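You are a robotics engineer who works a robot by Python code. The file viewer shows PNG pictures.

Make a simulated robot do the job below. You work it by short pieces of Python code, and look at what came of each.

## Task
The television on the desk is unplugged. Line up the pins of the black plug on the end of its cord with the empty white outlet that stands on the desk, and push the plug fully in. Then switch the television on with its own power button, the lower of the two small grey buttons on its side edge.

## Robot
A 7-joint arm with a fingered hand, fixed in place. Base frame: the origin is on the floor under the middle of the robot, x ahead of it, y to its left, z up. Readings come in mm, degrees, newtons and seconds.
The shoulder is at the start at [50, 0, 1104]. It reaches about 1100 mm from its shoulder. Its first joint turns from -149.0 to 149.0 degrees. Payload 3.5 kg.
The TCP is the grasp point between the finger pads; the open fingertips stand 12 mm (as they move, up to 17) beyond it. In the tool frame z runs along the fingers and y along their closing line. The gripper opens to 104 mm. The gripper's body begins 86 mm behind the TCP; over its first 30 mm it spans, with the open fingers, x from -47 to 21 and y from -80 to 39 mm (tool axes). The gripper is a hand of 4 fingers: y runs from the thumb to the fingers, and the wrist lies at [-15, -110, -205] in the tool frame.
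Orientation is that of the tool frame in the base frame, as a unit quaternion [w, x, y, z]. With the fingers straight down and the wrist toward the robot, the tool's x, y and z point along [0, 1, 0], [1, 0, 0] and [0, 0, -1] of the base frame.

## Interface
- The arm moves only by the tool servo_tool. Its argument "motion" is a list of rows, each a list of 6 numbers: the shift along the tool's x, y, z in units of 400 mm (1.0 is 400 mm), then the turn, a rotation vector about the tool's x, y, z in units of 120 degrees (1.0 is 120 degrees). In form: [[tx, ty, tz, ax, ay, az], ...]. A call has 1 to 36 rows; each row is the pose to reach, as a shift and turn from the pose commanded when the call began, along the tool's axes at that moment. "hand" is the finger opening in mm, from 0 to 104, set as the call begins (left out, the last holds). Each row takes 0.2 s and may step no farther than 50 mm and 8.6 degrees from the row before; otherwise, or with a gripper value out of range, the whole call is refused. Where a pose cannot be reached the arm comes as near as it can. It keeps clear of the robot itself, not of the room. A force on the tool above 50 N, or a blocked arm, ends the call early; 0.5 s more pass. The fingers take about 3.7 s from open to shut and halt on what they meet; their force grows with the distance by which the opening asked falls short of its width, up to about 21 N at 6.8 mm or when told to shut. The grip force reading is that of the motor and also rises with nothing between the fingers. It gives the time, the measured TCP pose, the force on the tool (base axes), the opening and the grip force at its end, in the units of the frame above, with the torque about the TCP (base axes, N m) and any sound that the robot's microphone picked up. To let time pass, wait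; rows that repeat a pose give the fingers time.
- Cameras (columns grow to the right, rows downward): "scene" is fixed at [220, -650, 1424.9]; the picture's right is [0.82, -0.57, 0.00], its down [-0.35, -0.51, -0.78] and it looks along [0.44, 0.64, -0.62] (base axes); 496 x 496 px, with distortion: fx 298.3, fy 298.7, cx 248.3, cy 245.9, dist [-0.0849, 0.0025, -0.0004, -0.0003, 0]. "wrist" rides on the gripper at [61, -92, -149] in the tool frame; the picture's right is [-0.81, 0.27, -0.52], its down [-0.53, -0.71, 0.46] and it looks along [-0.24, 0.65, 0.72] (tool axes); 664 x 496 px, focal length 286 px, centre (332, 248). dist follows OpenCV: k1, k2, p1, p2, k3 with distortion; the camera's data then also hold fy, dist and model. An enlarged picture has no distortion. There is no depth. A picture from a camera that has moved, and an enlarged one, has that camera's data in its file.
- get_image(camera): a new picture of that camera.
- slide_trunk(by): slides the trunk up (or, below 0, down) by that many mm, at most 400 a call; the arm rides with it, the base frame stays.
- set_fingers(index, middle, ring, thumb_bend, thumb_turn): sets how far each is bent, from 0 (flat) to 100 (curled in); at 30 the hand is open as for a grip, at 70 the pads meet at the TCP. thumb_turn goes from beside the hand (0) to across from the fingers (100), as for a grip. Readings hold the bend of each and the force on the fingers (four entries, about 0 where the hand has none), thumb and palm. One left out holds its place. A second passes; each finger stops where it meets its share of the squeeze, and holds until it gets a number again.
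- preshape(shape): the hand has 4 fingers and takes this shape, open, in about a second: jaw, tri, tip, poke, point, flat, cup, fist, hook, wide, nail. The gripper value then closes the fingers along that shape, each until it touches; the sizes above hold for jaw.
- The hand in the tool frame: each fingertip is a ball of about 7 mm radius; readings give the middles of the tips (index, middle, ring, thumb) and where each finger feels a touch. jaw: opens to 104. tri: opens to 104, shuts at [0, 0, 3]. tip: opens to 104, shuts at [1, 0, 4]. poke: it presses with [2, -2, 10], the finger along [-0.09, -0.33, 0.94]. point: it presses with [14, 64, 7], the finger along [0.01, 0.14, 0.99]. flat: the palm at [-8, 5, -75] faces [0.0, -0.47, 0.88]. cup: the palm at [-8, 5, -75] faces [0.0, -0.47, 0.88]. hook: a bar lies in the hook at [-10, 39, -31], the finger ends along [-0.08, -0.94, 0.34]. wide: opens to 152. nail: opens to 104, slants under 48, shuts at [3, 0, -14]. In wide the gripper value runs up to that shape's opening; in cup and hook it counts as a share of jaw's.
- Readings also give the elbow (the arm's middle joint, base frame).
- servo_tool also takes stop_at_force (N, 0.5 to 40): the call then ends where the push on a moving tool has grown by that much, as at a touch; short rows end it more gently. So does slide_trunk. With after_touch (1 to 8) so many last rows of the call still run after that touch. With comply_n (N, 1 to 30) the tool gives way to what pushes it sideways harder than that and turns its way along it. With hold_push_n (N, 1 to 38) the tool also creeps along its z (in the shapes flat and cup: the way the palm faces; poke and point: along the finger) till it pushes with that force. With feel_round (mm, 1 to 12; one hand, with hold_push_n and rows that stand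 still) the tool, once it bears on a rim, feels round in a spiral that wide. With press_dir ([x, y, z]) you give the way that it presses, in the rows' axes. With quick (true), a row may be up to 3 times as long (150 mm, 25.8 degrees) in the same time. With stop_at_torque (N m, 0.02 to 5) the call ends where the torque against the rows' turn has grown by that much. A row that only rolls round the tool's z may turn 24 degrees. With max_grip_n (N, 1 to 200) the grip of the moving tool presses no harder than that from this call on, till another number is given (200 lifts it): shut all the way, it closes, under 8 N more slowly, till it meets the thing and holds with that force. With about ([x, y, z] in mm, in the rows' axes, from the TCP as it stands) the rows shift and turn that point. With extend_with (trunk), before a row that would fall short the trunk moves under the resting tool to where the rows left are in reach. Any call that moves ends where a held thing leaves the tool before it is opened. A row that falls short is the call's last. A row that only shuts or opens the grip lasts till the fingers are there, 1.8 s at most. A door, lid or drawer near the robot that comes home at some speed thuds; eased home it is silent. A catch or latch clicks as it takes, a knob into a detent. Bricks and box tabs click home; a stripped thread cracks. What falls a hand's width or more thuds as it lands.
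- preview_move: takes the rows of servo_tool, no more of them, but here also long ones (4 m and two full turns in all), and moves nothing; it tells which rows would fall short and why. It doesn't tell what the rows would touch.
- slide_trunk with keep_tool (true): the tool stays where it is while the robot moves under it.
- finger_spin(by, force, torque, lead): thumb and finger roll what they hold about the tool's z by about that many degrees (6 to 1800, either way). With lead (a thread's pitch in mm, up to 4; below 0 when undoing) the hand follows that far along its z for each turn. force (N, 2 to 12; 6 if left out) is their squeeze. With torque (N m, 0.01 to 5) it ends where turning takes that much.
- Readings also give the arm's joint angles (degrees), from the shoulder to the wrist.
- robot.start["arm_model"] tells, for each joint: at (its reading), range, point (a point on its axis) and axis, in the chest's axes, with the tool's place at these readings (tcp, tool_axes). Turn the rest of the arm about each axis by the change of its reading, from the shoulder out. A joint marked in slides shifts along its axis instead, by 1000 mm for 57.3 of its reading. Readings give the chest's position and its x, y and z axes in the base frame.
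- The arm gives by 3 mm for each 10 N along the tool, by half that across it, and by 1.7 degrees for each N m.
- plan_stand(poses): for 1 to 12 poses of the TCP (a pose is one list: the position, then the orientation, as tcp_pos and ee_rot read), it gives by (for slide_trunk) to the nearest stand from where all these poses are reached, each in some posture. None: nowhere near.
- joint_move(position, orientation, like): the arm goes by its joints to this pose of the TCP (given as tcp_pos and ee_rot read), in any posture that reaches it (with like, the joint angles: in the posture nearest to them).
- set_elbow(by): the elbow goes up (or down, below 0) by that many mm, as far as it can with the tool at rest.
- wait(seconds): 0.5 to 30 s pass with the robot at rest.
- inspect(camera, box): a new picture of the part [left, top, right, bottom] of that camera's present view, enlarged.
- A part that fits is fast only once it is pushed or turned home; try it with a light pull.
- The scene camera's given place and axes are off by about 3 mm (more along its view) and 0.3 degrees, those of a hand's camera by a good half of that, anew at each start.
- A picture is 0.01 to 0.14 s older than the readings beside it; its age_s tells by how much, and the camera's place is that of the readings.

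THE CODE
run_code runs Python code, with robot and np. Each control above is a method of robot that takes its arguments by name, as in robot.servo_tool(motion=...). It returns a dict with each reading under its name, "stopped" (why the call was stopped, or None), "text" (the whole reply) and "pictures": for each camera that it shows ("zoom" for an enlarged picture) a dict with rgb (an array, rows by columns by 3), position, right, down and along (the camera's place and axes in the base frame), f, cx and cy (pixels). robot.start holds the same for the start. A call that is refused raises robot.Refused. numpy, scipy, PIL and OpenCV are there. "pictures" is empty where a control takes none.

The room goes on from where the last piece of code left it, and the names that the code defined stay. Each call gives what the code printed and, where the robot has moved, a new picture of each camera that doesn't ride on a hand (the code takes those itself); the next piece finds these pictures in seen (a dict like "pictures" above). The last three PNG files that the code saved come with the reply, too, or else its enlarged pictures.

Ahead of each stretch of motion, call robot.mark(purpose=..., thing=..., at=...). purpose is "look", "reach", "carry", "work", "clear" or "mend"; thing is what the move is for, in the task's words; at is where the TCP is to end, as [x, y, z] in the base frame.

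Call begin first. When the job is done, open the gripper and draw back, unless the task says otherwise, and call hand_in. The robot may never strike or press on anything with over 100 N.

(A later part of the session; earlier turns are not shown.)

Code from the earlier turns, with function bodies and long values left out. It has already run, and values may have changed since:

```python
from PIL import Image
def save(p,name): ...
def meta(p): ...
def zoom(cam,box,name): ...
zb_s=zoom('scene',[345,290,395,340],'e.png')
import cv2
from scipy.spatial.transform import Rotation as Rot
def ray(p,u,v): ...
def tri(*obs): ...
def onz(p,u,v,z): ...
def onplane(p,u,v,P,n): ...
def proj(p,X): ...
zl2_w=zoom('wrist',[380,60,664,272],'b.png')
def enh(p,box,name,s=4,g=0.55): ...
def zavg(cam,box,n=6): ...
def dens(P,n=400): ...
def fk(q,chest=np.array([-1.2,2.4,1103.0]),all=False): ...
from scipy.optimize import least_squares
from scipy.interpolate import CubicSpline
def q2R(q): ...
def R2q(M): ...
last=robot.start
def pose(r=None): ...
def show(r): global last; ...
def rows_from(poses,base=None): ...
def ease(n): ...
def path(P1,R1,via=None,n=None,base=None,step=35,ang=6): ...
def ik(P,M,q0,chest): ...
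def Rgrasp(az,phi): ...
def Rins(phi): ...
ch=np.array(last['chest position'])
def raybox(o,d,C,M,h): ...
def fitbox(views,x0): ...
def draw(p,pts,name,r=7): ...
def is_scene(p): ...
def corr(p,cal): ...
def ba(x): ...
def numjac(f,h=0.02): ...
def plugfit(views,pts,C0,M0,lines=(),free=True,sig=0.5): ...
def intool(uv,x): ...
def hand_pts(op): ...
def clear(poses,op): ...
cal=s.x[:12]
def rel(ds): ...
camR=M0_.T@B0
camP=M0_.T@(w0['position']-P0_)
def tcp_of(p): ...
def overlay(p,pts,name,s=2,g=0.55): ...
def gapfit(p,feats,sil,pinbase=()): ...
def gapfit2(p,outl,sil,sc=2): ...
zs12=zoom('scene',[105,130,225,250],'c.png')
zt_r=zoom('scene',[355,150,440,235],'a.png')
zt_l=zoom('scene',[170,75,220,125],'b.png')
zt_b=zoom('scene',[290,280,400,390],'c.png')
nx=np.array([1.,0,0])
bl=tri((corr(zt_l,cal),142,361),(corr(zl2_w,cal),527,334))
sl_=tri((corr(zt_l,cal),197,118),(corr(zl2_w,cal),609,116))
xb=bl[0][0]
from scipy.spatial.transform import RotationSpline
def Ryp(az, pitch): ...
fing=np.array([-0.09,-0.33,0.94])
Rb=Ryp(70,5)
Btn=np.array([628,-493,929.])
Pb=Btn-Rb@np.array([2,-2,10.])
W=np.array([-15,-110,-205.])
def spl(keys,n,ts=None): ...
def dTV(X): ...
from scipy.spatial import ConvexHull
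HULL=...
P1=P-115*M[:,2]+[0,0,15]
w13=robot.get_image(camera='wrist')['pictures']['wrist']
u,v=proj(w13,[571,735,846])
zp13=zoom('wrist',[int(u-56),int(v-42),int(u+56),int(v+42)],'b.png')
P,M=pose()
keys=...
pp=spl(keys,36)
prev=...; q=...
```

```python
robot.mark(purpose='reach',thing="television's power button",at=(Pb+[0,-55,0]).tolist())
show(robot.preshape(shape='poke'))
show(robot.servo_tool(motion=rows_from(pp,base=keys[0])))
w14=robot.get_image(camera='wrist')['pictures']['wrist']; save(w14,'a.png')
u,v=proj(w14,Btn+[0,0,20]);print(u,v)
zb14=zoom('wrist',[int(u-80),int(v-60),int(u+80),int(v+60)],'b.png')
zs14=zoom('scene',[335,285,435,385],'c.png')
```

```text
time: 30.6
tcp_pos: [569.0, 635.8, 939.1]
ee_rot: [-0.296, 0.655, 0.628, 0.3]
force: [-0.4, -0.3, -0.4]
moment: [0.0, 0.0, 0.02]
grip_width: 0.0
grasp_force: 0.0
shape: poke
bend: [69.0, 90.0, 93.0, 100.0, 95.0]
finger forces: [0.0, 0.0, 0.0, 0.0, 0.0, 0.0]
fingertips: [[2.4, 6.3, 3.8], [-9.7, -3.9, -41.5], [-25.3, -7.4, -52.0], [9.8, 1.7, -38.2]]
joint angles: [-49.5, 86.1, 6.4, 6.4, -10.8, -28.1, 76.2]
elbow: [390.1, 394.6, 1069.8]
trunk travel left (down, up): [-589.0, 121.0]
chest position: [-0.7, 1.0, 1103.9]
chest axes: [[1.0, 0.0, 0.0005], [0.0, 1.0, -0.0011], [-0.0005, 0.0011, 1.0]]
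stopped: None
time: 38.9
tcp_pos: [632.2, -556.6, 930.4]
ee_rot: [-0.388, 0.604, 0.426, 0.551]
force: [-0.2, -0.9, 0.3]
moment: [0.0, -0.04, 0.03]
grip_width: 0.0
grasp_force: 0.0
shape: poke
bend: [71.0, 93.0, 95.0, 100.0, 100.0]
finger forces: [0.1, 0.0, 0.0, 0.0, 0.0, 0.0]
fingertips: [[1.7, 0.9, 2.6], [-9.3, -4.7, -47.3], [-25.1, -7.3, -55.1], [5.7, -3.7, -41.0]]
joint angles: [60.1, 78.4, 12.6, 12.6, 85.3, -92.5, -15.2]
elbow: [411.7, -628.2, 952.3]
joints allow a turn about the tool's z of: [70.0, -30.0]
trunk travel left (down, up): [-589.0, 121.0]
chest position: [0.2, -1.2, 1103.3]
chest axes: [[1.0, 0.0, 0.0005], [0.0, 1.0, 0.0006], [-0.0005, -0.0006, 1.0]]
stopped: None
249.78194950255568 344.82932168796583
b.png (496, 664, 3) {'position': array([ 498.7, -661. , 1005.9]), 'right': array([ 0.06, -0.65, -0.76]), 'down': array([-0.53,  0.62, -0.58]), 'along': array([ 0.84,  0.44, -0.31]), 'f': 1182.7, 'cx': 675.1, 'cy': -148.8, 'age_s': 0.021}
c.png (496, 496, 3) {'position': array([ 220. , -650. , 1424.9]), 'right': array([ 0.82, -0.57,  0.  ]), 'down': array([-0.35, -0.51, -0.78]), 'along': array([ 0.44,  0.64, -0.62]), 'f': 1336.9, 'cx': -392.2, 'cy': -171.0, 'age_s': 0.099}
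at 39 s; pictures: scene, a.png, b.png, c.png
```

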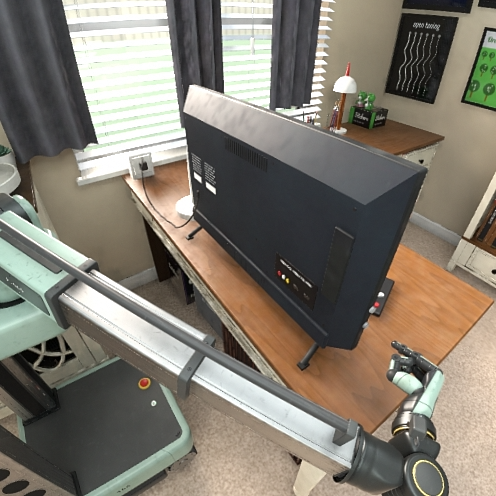

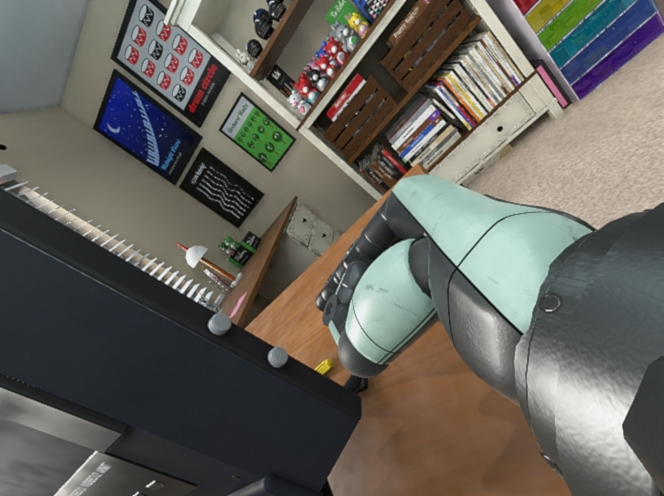

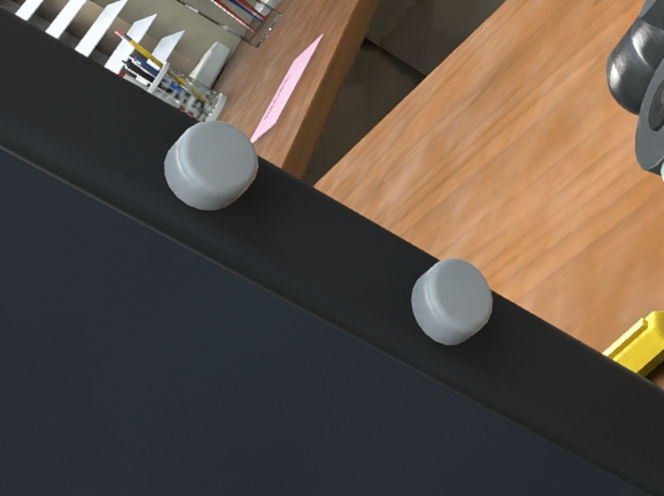

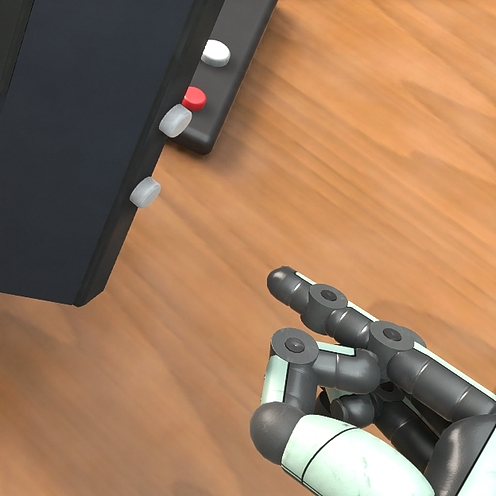

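```python
cw,cs_=corr(zb14,cal),corr(zs14,cal)
Bc=tri((cw,452,302),(cs_,145.5,192));Bf=tri((cw,462,296),(corr(zb_s,cal),216,350));Bu=tri((cw,211,165),(cs_,175.5,121))
Ft=tri((cw,644,72),(cs_,285,285))
P,M=pose();print(Bc,Bf,Bu,Ft,P+M@np.array(last['fingertips'][0]),tcp_of(zb14)[0],sep='\n')
zf=zoom('wrist',[260,280,372,364+10],'a.png');draw(corr(zf,cal),[P+M@np.array(last['fingertips'][0]),Ft[0]],'a.png',6)
zr=zoom('wrist',[250,320,400,440],'b.png')
```

```text
(array([ 630.8 , -489.05,  925.27]), [0.33, 0.33])
(array([ 631.21, -491.53,  924.89]), [0.14, 0.14])
(array([ 630.59, -489.4 ,  975.24]), [0.43, 0.43])
(array([ 632.54, -554.86,  934.89]), [0.44, 0.44])
[ 633.97 -554.32  931.85]
[ 633.03 -557.06  931.37]
a.png (496, 664, 3) {'position': array([ 498.7, -661. , 1005.9]), 'right': array([ 0.06, -0.65, -0.76]), 'down': array([-0.53,  0.62, -0.58]), 'along': array([ 0.84,  0.44, -0.31]), 'f': 1509.8, 'cx': 416.4, 'cy': -168.9, 'age_s': 0.021}
b.png (496, 664, 3) {'position': array([ 498.7, -661. , 1005.9]), 'right': array([ 0.06, -0.65, -0.76]), 'down': array([-0.53,  0.62, -0.58]), 'along': array([ 0.84,  0.44, -0.31]), 'f': 1182.7, 'cx': 360.9, 'cy': -297.6, 'age_s': 0.021}
at 39 s; pictures: a.png, b.png
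```

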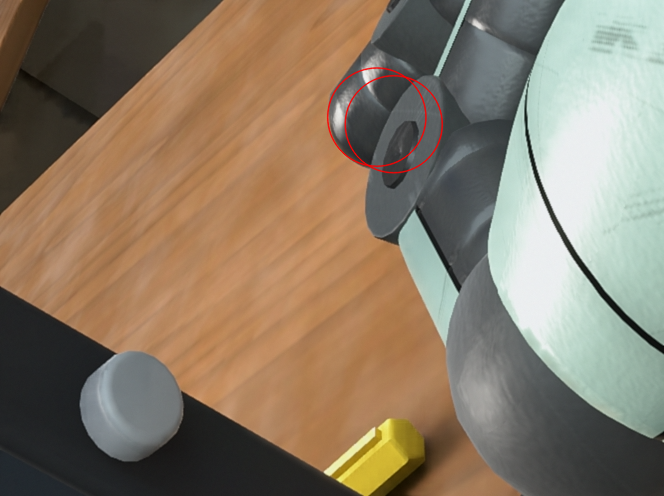

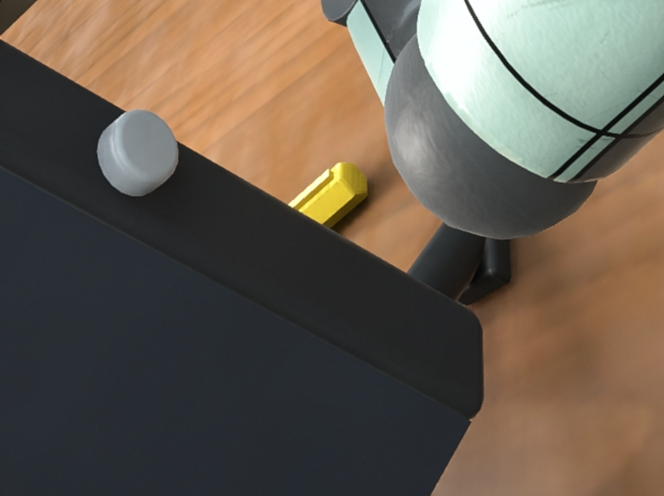

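```python
def savg(cam,n=8):
    ps=[robot.get_image(camera=cam)['pictures'][cam] for i in range(n)];p=dict(ps[0]);p['rgb']=np.mean([q['rgb'].astype(float) for q in ps],0);return p
P,M=pose();d=np.array([-1.8,49,-9.2])
robot.mark(purpose='reach',thing="television's power button",at=(P+d).tolist())
show(robot.servo_tool(motion=rows_from(path(P+d,M,via=P+[-1.5,20,-8],n=5))))
zb15=zoom('wrist',[260,260,380,350],'a.png');zs15=zoom('scene',[345,295,405,355],'b.png')
s_before=savg('scene');w_before=savg('wrist')
```

```text
time: 40.4
tcp_pos: [632.4, -509.1, 921.9]
ee_rot: [-0.388, 0.604, 0.426, 0.551]
force: [0.4, 1.6, 0.8]
moment: [0.03, 0.03, 0.01]
grip_width: 0.0
grasp_force: 0.0
shape: poke
bend: [71.0, 93.0, 95.0, 100.0, 100.0]
finger forces: [0.0, 0.0, 0.1, 0.1, 0.0, 0.1]
fingertips: [[1.7, 0.9, 2.6], [-9.3, -4.7, -47.3], [-25.1, -7.3, -55.1], [5.7, -3.7, -41.0]]
joint angles: [58.4, 77.1, 11.5, 11.5, 85.6, -90.7, -16.3]
elbow: [407.2, -583.1, 949.5]
joints allow a turn about the tool's z of: [90.0, -40.0]
trunk travel left (down, up): [-589.0, 121.0]
chest position: [0.2, -1.2, 1103.3]
chest axes: [[1.0, 0.0, 0.0005], [0.0, 1.0, 0.0006], [-0.0005, -0.0006, 1.0]]
stopped: None
a.png (496, 664, 3) {'position': array([ 498. , -614. ,  995.8]), 'right': array([ 0.06, -0.65, -0.76]), 'down': array([-0.53,  0.62, -0.58]), 'along': array([ 0.84,  0.44, -0.31]), 'f': 1576.9, 'cx': 398.1, 'cy': -66.1, 'age_s': 0.036}
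b.png (496, 496, 3) {'position': array([ 220. , -650. , 1424.9]), 'right': array([ 0.82, -0.57,  0.  ]), 'down': array([-0.35, -0.51, -0.78]), 'along': array([ 0.44,  0.64, -0.62]), 'f': 2276.4, 'cx': -747.0, 'cy': -373.5, 'age_s': 0.114}
at 40 s; pictures: scene, a.png, b.png
```

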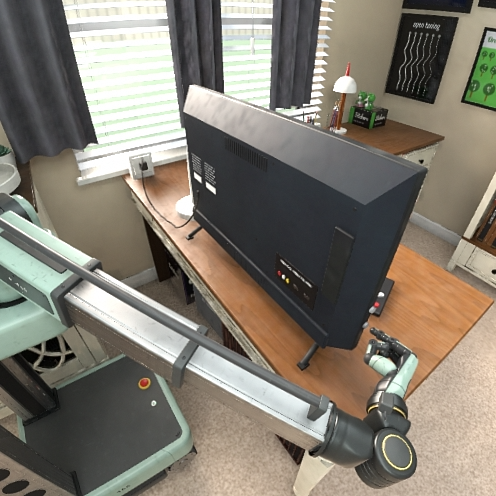

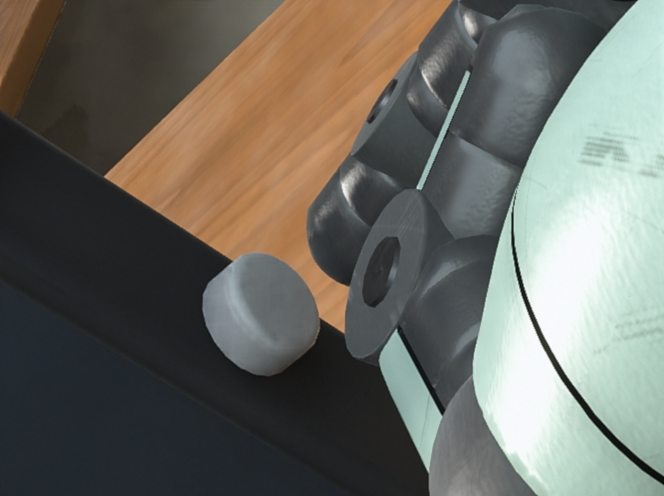

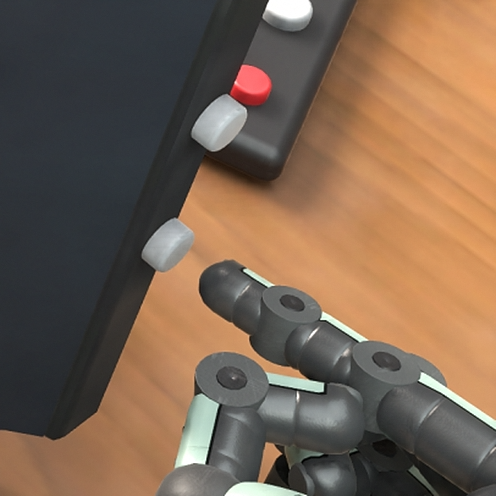

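```python
cw,cs_=corr(zb15,cal),corr(zs15,cal)
Bc=tri((cw,261,314),(cs_,167.5,245));Ft=tri((cw,358,236),(cs_,226,286));print(Bc,Ft)
e=Bc[0]-Ft[0];print(e)
dx,dz=float(np.clip(e[0],-2.5,2.5)),float(np.clip(e[2],-2.5,2.5))
P,M=pose()
robot.mark(purpose='work',thing="television's power button",at=(P+[dx,12,dz]).tolist())
show(robot.servo_tool(motion=rel([[dx*.6,3,dz*.6]]+[[dx,y,dz] for y in (6,8,9.5,11,12.5,14,15.5,17,18)]),stop_at_force=7))
zb16=zoom('wrist',[260,260,380,350],'a.png');zs16=zoom('scene',[345,295,405,355],'b.png')
```

```text
(array([ 631.58, -488.81,  924.19]), [0.61, 0.61]) (array([ 634.53, -505.07,  922.55]), [0.23, 0.23])
[-2.94 16.25  1.64]
time: 42.5
tcp_pos: [629.0, -499.0, 923.4]
ee_rot: [-0.387, 0.603, 0.425, 0.553]
force: [0.0, -2.5, 0.7]
moment: [0.03, -0.02, 0.02]
grip_width: 0.0
grasp_force: 0.1
shape: poke
bend: [71.0, 93.0, 95.0, 100.0, 100.0]
finger forces: [2.7, 0.0, 0.0, 0.0, 0.0, 0.1]
fingertips: [[2.7, 0.8, 3.9], [-9.3, -4.7, -47.3], [-25.1, -7.3, -55.1], [5.7, -3.7, -41.0]]
touch: [[4.3, 1.8, 9.4], -, -, -]
joint angles: [58.2, 77.0, 11.2, 11.2, 85.8, -90.4, -16.3]
elbow: [404.7, -575.3, 948.8]
joints allow a turn about the tool's z of: [90.0, -40.0]
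trunk travel left (down, up): [-589.0, 121.0]
chest position: [0.1, -1.3, 1103.3]
chest axes: [[1.0, 0.0001, 0.0005], [-0.0001, 1.0, 0.0007], [-0.0005, -0.0007, 1.0]]
heard: click
stopped in row 8: the force on the tool changed by as much as was asked; the commanded pose now lies on the row's line, as far along as the tool got
stopped: stopped in row 8: the force on the tool changed by as much as was asked; the commanded pose now lies on the row's line, as far along as the tool got
a.png (496, 664, 3) {'position': array([ 494.9, -603.3,  997.9]), 'right': array([ 0.06, -0.65, -0.76]), 'down': array([-0.53,  0.62, -0.57]), 'along': array([ 0.84,  0.44, -0.3 ]), 'f': 1576.9, 'cx': 398.1, 'cy': -66.1, 'age_s': 0.04}
b.png (496, 496, 3) {'position': array([ 220. , -650. , 1424.9]), 'right': array([ 0.82, -0.57,  0.  ]), 'down': array([-0.35, -0.51, -0.78]), 'along': array([ 0.44,  0.64, -0.62]), 'f': 2276.4, 'cx': -747.0, 'cy': -373.5, 'age_s': 0.118}
at 43 s; pictures: scene, a.png, b.png
```

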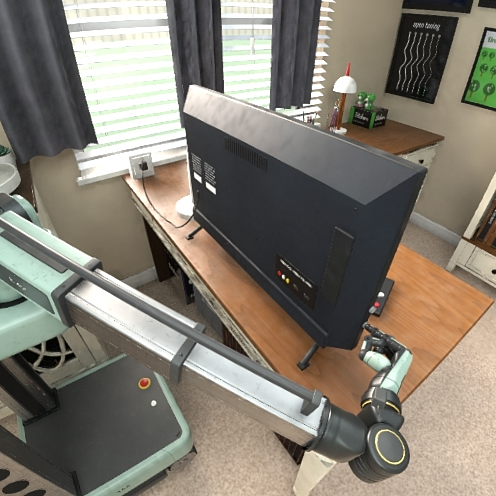

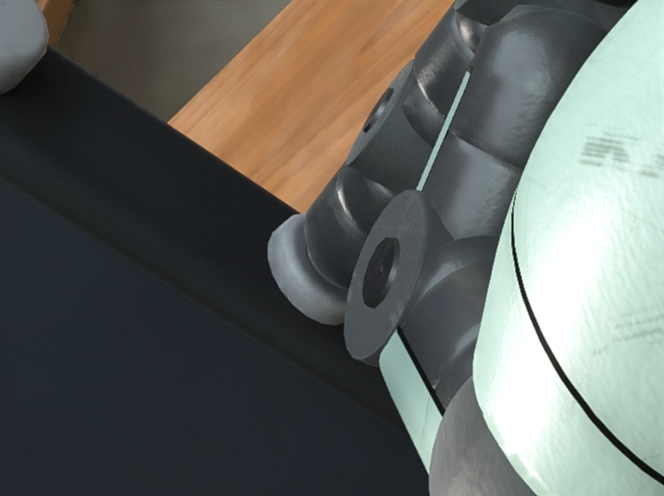

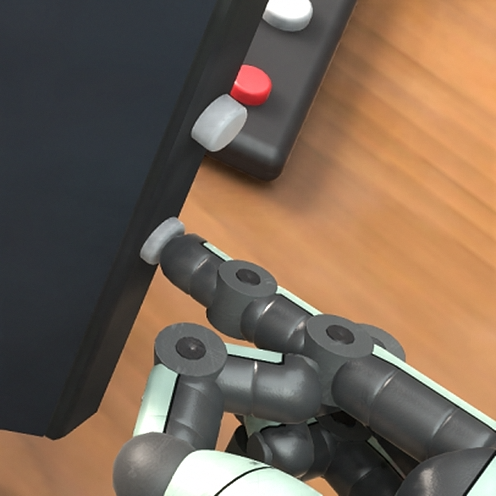

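```python
s_after=savg('scene')
a,b=s_before['rgb'],s_after['rgb'];g=np.median(b/np.maximum(a,1),axis=(0,1));print(g)
D=cv2.GaussianBlur(b/g-a,(0,0),1.5)
Image.fromarray(np.clip(128+12*D,0,255).astype(np.uint8)).resize((992,992)).save('a.png')
w16=robot.get_image(camera='wrist')['pictures']['wrist']; save(w16,'b.png')
# a way back that ends with the wrist camera just past the screen's plane
P,M=pose();ch=np.array(last['chest position'])
scr=np.array([641,-380,1000.])
def cost(x):
    Mm=Rot.from_rotvec(x[3:]).as_matrix()@M;Pp=P+x[:3]*100;cam=Pp+Mm@camP;wr=Pp+Mm@W;sh=ch+[50,0,0]
    dv=camR.T@Mm.T@(scr-cam);u,v=332+286*dv[0]/dv[2],248+286*dv[1]/dv[2]
    hp=hand_pts(104)+[(W,60,0),(camP,30,0),(W*.6,40,0)]
    X=np.array([Pp+Mm@a for a,r,i in hp]+[sh+(wr-sh)*t for t in np.linspace(.5,1,12)]);r=np.array([r for a,r,i in hp]+[55]*12)
    cl=(np.hypot(np.maximum(np.abs(X[:,0]-608)-35,0),np.maximum(-492-X[:,1],0))-r).min()
    h=lambda t:max(t,0)
    return np.r_[x[:3]*.3,x[3:],h(672-cam[0])*.2,h(np.linalg.norm(wr-sh)-878)*.2,h(45-cl)*.2,h(u-270)*.02,h(40-u)*.02,h(v-455)*.02,h(40-v)*.02],(Pp,Mm,cam,wr,u,v,cl)
s=least_squares(lambda x:cost(x)[0],[1,-.5,0,0,1,0]);Pe,Me,*rest=cost(s.x)[1];print(Pe,Me,rest,np.degrees(np.linalg.norm(s.x[3:])),ik(Pe,Me,last['joint angles'],ch))
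```

```text
[1. 1. 1.]
[ 742.77 -499.02  985.85] [[ 0.4   0.91  0.12]
 [ 0.13 -0.19  0.97]
 [ 0.91 -0.37 -0.19]] [array([ 666.31, -619.38, 1104.48]), array([ 611.63, -679.8 , 1052.72]), np.float64(209.69659049546797), np.float64(523.3612750867517), np.float64(35.446263139699845)] 24.90395704489417 [ 50.42  86.75  13.77  13.77  67.38 -94.52   5.88]
at 43 s; pictures: a.png, b.png
```

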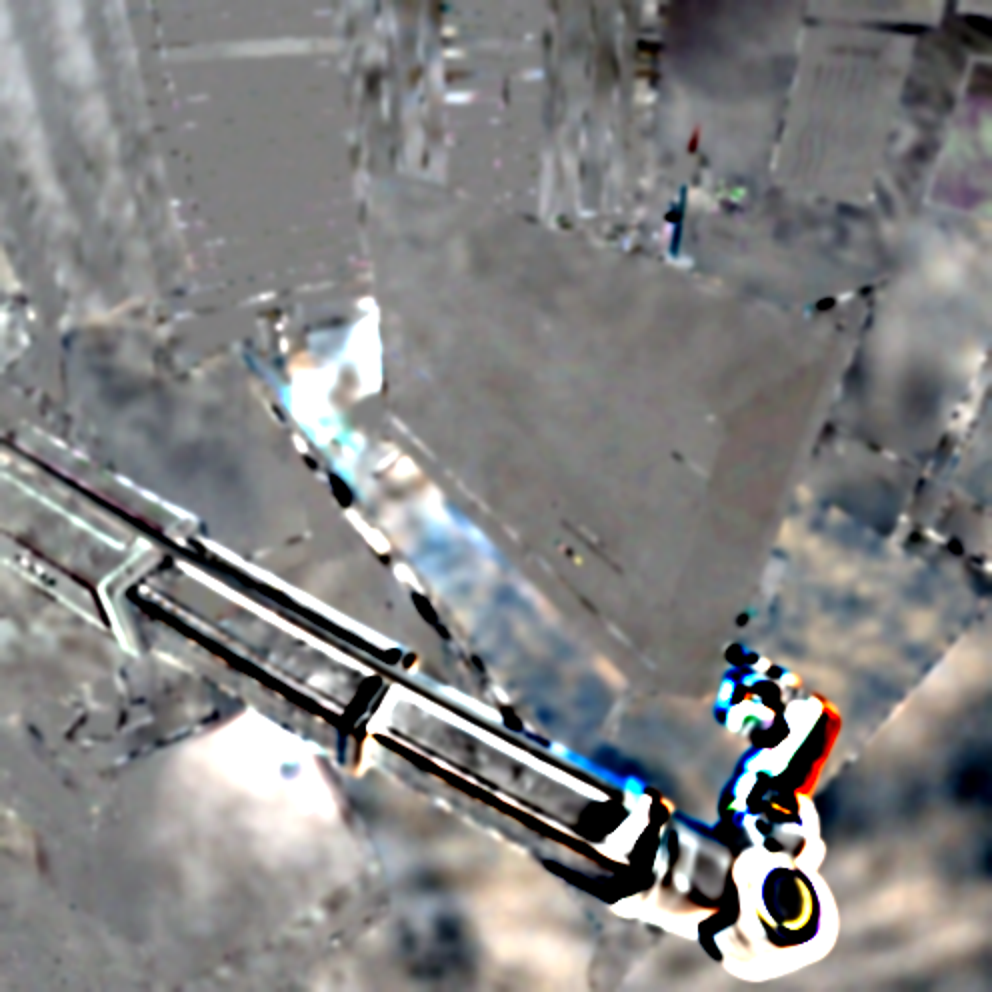

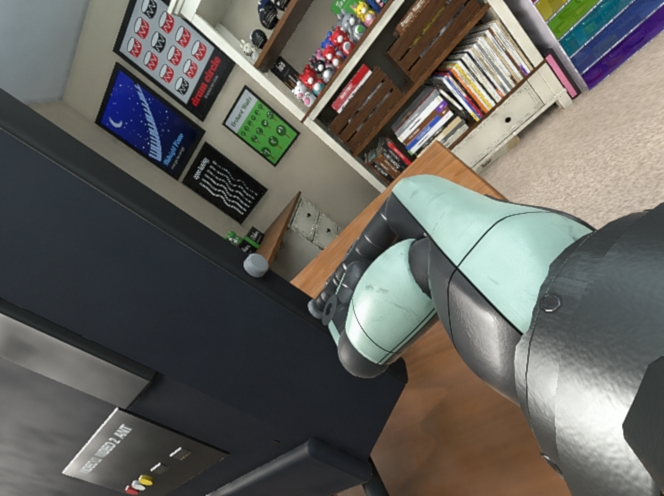

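```python
from scipy.optimize import minimize
scr=np.array([641,-350,930.])
def clr(Pp,Mm,op=104):
    wr=Pp+Mm@W;sh=ch+[50,0,0];hp=hand_pts(op)+[(W,60,0),(camP,30,0),(W*.6,40,0)]
    X=np.array([Pp+Mm@a for a,r,i in hp]+[sh+(wr-sh)*t for t in np.linspace(.5,1,20)]);r=np.array([r for a,r,i in hp]+[50]*20)
    return (np.hypot(np.maximum(np.abs(X[:,0]-608)-35,0),np.maximum(-492-X[:,1],0))-r).min()
def ev(x):
    Mm=Rot.from_rotvec(x[3:]).as_matrix()@M;Pp=P+x[:3]*100;cam=Pp+Mm@camP;wr=Pp+Mm@W;sh=ch+[50,0,0]
    dv=camR.T@Mm.T@(scr-cam);dv/=np.linalg.norm(dv)
    bend=np.degrees(np.arccos((wr-sh)@(Mm@[0,.601,.799])/np.linalg.norm(wr-sh)))
    return Pp,Mm,cam,wr,dv,np.linalg.norm(wr-sh),clr(Pp,Mm),bend
def cons(x):
    Pp,Mm,cam,wr,dv,L,cl,bend=ev(x)
    return np.array([(cam[0]-675)/100,(878-L)/100,(cl-50)/100,0.72*dv[2]-dv[1],-0.25*dv[2]-dv[0],dv[0]+dv[2],(108-bend)/50])
for st in ([1.1,0,.6,0,.4,.2],[1,-.3,0,0,1,0],[1,0,1,-.3,.6,.2]):
    s=minimize(lambda x:.09*x[:3]@x[:3]+x[3:]@x[3:],st,constraints={'type':'ineq','fun':cons},method='SLSQP')
    Pe,Me,*rest=ev(s.x);print(s.success,Pe,rest,np.degrees(np.linalg.norm(s.x[3:])),ik(Pe,Me,last['joint angles'],ch))
```

```text
True [ 671.21 -595.06 1077.71] [array([ 675.  , -634.44, 1258.93]), array([ 588.12, -669.33, 1282.48]), array([-0.28,  0.56,  0.78]), np.float64(876.2594123264164), np.float64(50.00000575203127), np.float64(96.78103476096545)] 69.69216226592495 [ 51.15 101.88  13.6   13.6   20.98 -96.75  34.78]
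True [ 689.57 -586.18 1084.33] [array([ 677.7 , -634.46, 1263.03]), array([ 589.75, -671.79, 1276.83]), array([-0.2 ,  0.57,  0.8 ]), np.float64(878.0000000053238), np.float64(49.99999999759771), np.float64(95.35085561952805)] 63.93681248283193 [ 51.18 101.48  13.65  13.65  26.84 -95.32  34.34]
True [ 689.43 -583.09 1061.28] [array([ 675.  , -641.24, 1236.82]), array([ 587.44, -680.67, 1246.83]), array([-0.2 ,  0.57,  0.8 ]), np.float64(878.0000000047378), np.float64(50.00000000249867), np.float64(95.5636807993581)] 62.0819151526384 [ 51.67  99.48  13.65  13.65  29.79 -95.53  33.42]
at 43 s; pictures: none, as the robot has not moved
```

```python
scr=np.array([641,-420,885.])
s=minimize(lambda x:.15*x[:3]@x[:3]+x[3:]@x[3:],[1,-.4,1,-.3,.6,.2],constraints={'type':'ineq','fun':cons},method='SLSQP')
Pe,Me,*rest=ev(s.x);print(s.success,Pe,rest,np.degrees(np.linalg.norm(s.x[3:])))
Pa=P+[0,-24,0]
pp=[(P+[0,-9,0],M),(Pa,M)]+path(Pe,Me,via=P+[15,-85,35],base=(Pa,M),n=9)
cl=[round(clr(a,b,0)) for a,b in pp];print(cl)
pv=robot.preview_move(motion=rows_from(pp))['text'];print(pv)
if s.success and 'every row is in reach' in pv and min(cl[2:])>20:
    robot.mark(purpose='clear',thing="television's power button",at=Pe.tolist())
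    show(robot.servo_tool(motion=rows_from(pp)))
    w17=robot.get_image(camera='wrist')['pictures']['wrist']; save(w17,'a.png')
    zoom('wrist',[130,346,330,496],'b.png')
    zoom('scene',[115,135,225,245],'c.png')
```

```text
True [ 709.29 -576.23  984.87] [array([ 675.  , -624.16, 1160.73]), array([ 599.26, -684.02, 1159.86]), array([-0.2 ,  0.57,  0.8 ]), np.float64(878.0000000813728), np.float64(50.00000010525596), np.float64(88.83152596625469)] 50.730406364905114
[3, 18, 27, 37, 48, 58, 66, 74, 81, 65, 50]
would fall short: row 11 (row 11: joint 3, 4 at its end (1 is at the shoulder); short by 7.0 mm and 2.0 degrees; no clear posture reaches the last pose from here; it does with the tool turned by [-1.0, -18.0, -24.0] degrees about the base axes; with extend_with the robot looks for a place from which the rows are in reach)
fingertips at the last pose, as now bent (base frame): [[712.0, -572.0, 983.0], [695.0, -613.0, 1010.0], [680.0, -623.0, 1007.0], [707.0, -603.0, 1014.0]]
at 43 s; pictures: scene
```

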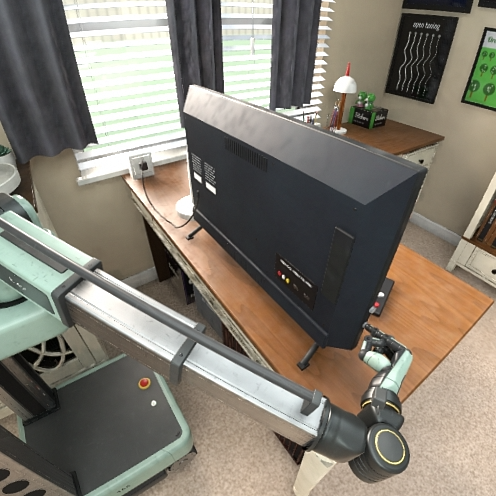

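```python
def cons(x):
    Pp,Mm,cam,wr,dv,L,cl,bend=ev(x)
    return np.array([(cam[0]-670)/100,(860-L)/100,(cl-50)/100,0.72*dv[2]-dv[1],-0.25*dv[2]-dv[0],dv[0]+dv[2],(108-bend)/50])
s=minimize(lambda x:.15*x[:3]@x[:3]+x[3:]@x[3:],s.x,constraints={'type':'ineq','fun':cons},method='SLSQP')
Pe,Me,*rest=ev(s.x);print(s.success,Pe,rest,np.degrees(np.linalg.norm(s.x[3:])))
pp=[(P+[0,-9,0],M),(Pa,M)]+path(Pe,Me,via=P+[15,-75,25],base=(Pa,M),n=9)
cl=[round(clr(a,b,0)) for a,b in pp];print(cl)
pv=robot.preview_move(motion=rows_from(pp))['text'];print(pv)
if s.success and 'every row is in reach' in pv and min(cl[2:])>20:
    robot.mark(purpose='clear',thing="television's power button",at=Pe.tolist())
    show(robot.servo_tool(motion=rows_from(pp),hand=104))
    w17=robot.get_image(camera='wrist')['pictures']['wrist']; save(w17,'a.png')
    zoom('wrist',[130,346,330,496],'b.png')
    zoom('scene',[115,135,225,245],'c.png')
```

```text
True [ 696.15 -585.5   998.31] [array([ 670. , -619.3, 1178.8]), array([ 586.98, -667.88, 1187.11]), array([-0.2 ,  0.57,  0.8 ]), np.float64(860.000000101258), np.float64(49.999971069085746), np.float64(86.61784195779765)] 57.36511385207362
[3, 18, 25, 34, 44, 54, 63, 72, 80, 64, 50]
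every row is in reach
fingertips at the last pose, as now bent (base frame): [[699.0, -582.0, 996.0], [679.0, -618.0, 1026.0], [663.0, -626.0, 1025.0], [693.0, -611.0, 1029.0]]
time: 45.2
tcp_pos: [696.6, -585.3, 997.8]
ee_rot: [-0.359, 0.883, 0.229, 0.196]
force: [-0.8, 1.0, -0.6]
moment: [-0.02, 0.01, 0.02]
grip_width: 0.0
grasp_force: 0.1
shape: poke
bend: [71.0, 93.0, 95.0, 100.0, 100.0]
finger forces: [0.1, 0.1, 0.0, 0.0, 0.1, 0.0]
fingertips: [[3.4, -1.4, 2.2], [-9.3, -4.7, -47.3], [-25.1, -7.3, -55.1], [5.7, -3.7, -41.0]]
joint angles: [51.1, 95.5, 13.2, 13.2, 29.4, -86.4, 20.8]
elbow: [525.9, -587.3, 1178.1]
joints allow a turn about the tool's z of: [10.0, -40.0]
trunk travel left (down, up): [-589.0, 121.0]
chest position: [0.3, -1.1, 1103.3]
chest axes: [[1.0, -0.0001, 0.0003], [0.0001, 1.0, 0.0005], [-0.0003, -0.0005, 1.0]]
stopped: None
b.png (496, 664, 3) {'position': array([ 669.8, -617.6, 1179.4]), 'right': array([-0.61, -0.76, -0.22]), 'down': array([-0.74,  0.64, -0.19]), 'along': array([ 0.28,  0.05, -0.96]), 'f': 946.2, 'cx': 669.3, 'cy': -324.1, 'age_s': 0.037}
c.png (496, 496, 3) {'position': array([ 220. , -650. , 1424.9]), 'right': array([ 0.82, -0.57,  0.  ]), 'down': array([-0.35, -0.51, -0.78]), 'along': array([ 0.44,  0.64, -0.62]), 'f': 1297.5, 'cx': 597.1, 'cy': 497.8, 'age_s': 0.081}
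at 45 s; pictures: scene, a.png, b.png, c.png
```

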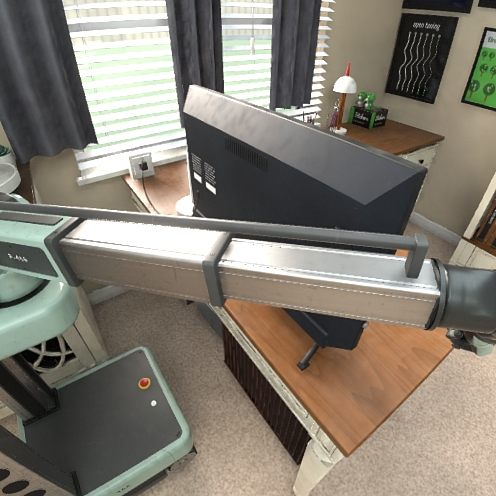

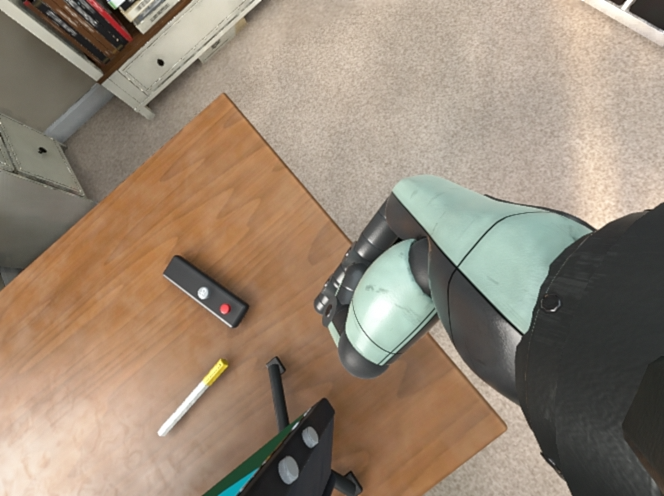

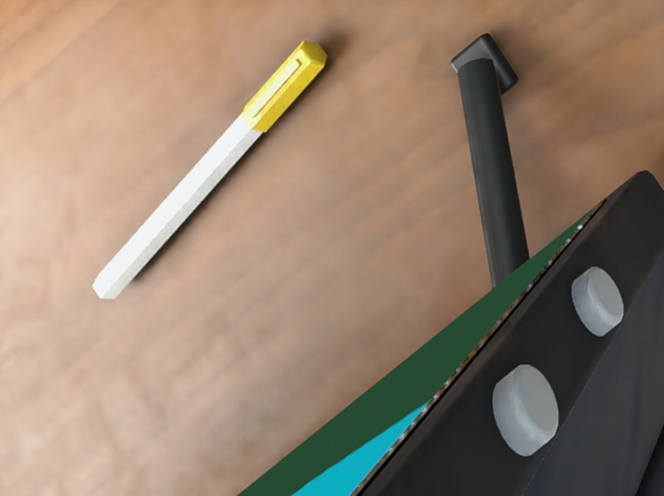

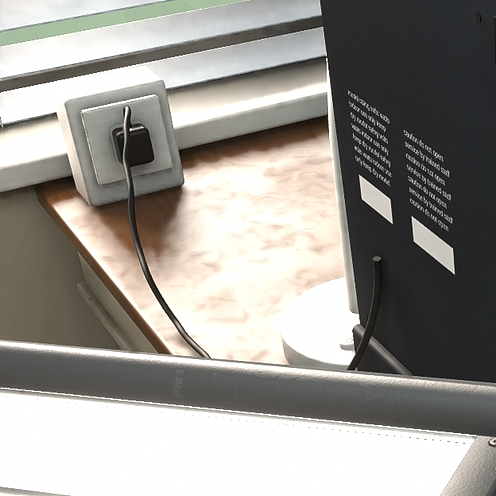

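```python
robot.mark(purpose='clear',thing='television',at=pose()[0].tolist())
show(robot.preshape(shape='jaw'))
w18=robot.get_image(camera='wrist')['pictures']['wrist']; save(w18,'a.png')
zoom('scene',[121,145,161,185],'b.png')
```

```text
time: 46.1
tcp_pos: [696.8, -585.2, 997.6]
ee_rot: [-0.359, 0.883, 0.229, 0.196]
force: [-0.5, 0.4, 0.7]
moment: [0.01, -0.01, 0.01]
grip_width: 93.3
grasp_force: 0.0
shape: jaw
bend: [31.0, 36.0, 33.0, 35.0, 98.0]
finger forces: [0.0, 0.1, 0.0, 0.0, 0.0, 0.0]
fingertips: [[4.3, 57.4, 2.6], [-11.3, 51.5, 4.1], [-27.1, 55.1, 1.0], [0.4, -56.8, 2.2]]
joint angles: [51.1, 95.5, 13.2, 13.2, 29.4, -86.4, 20.8]
elbow: [525.0, -588.8, 1177.5]
trunk travel left (down, up): [-589.0, 121.0]
chest position: [0.3, -1.2, 1103.3]
chest axes: [[1.0, 0.0, 0.0003], [0.0, 1.0, 0.0006], [-0.0003, -0.0006, 1.0]]
stopped: None
b.png (496, 496, 3) {'position': array([ 220. , -650. , 1424.9]), 'right': array([ 0.82, -0.57,  0.  ]), 'down': array([-0.35, -0.51, -0.78]), 'along': array([ 0.44,  0.64, -0.62]), 'f': 3489.3, 'cx': 1527.2, 'cy': 1211.8, 'age_s': 0.09}
at 46 s; pictures: scene, a.png, b.png
```

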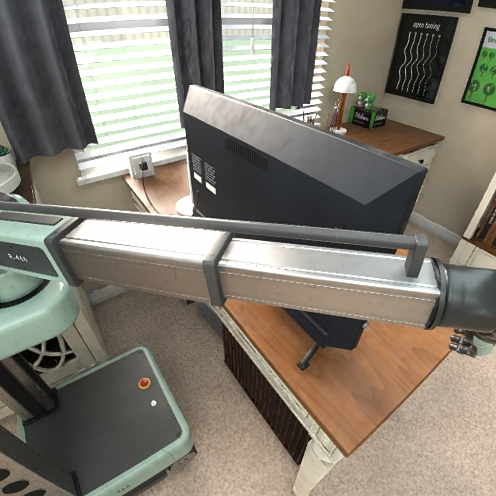

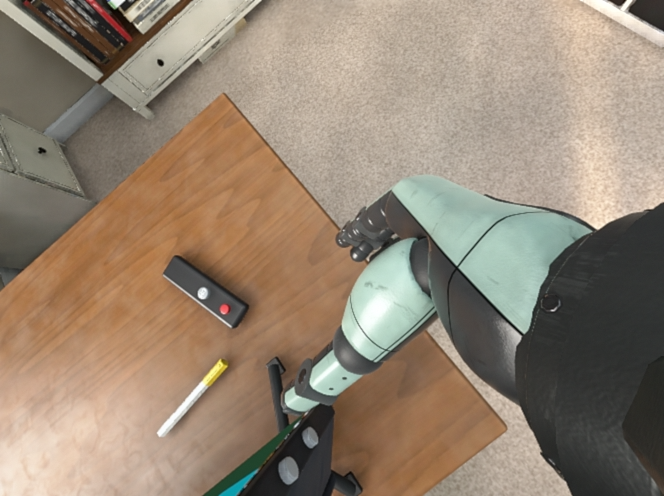

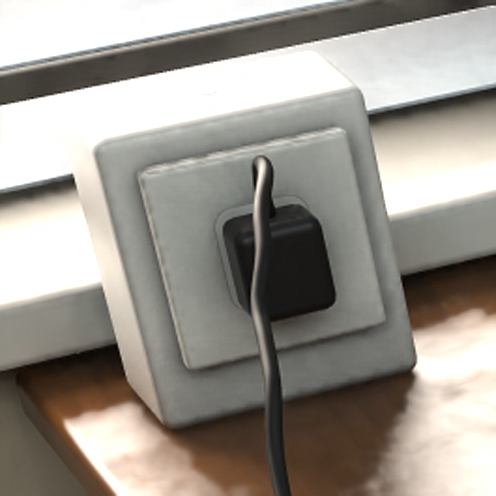

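Request:
hand_in()

```text
Handed in.
```

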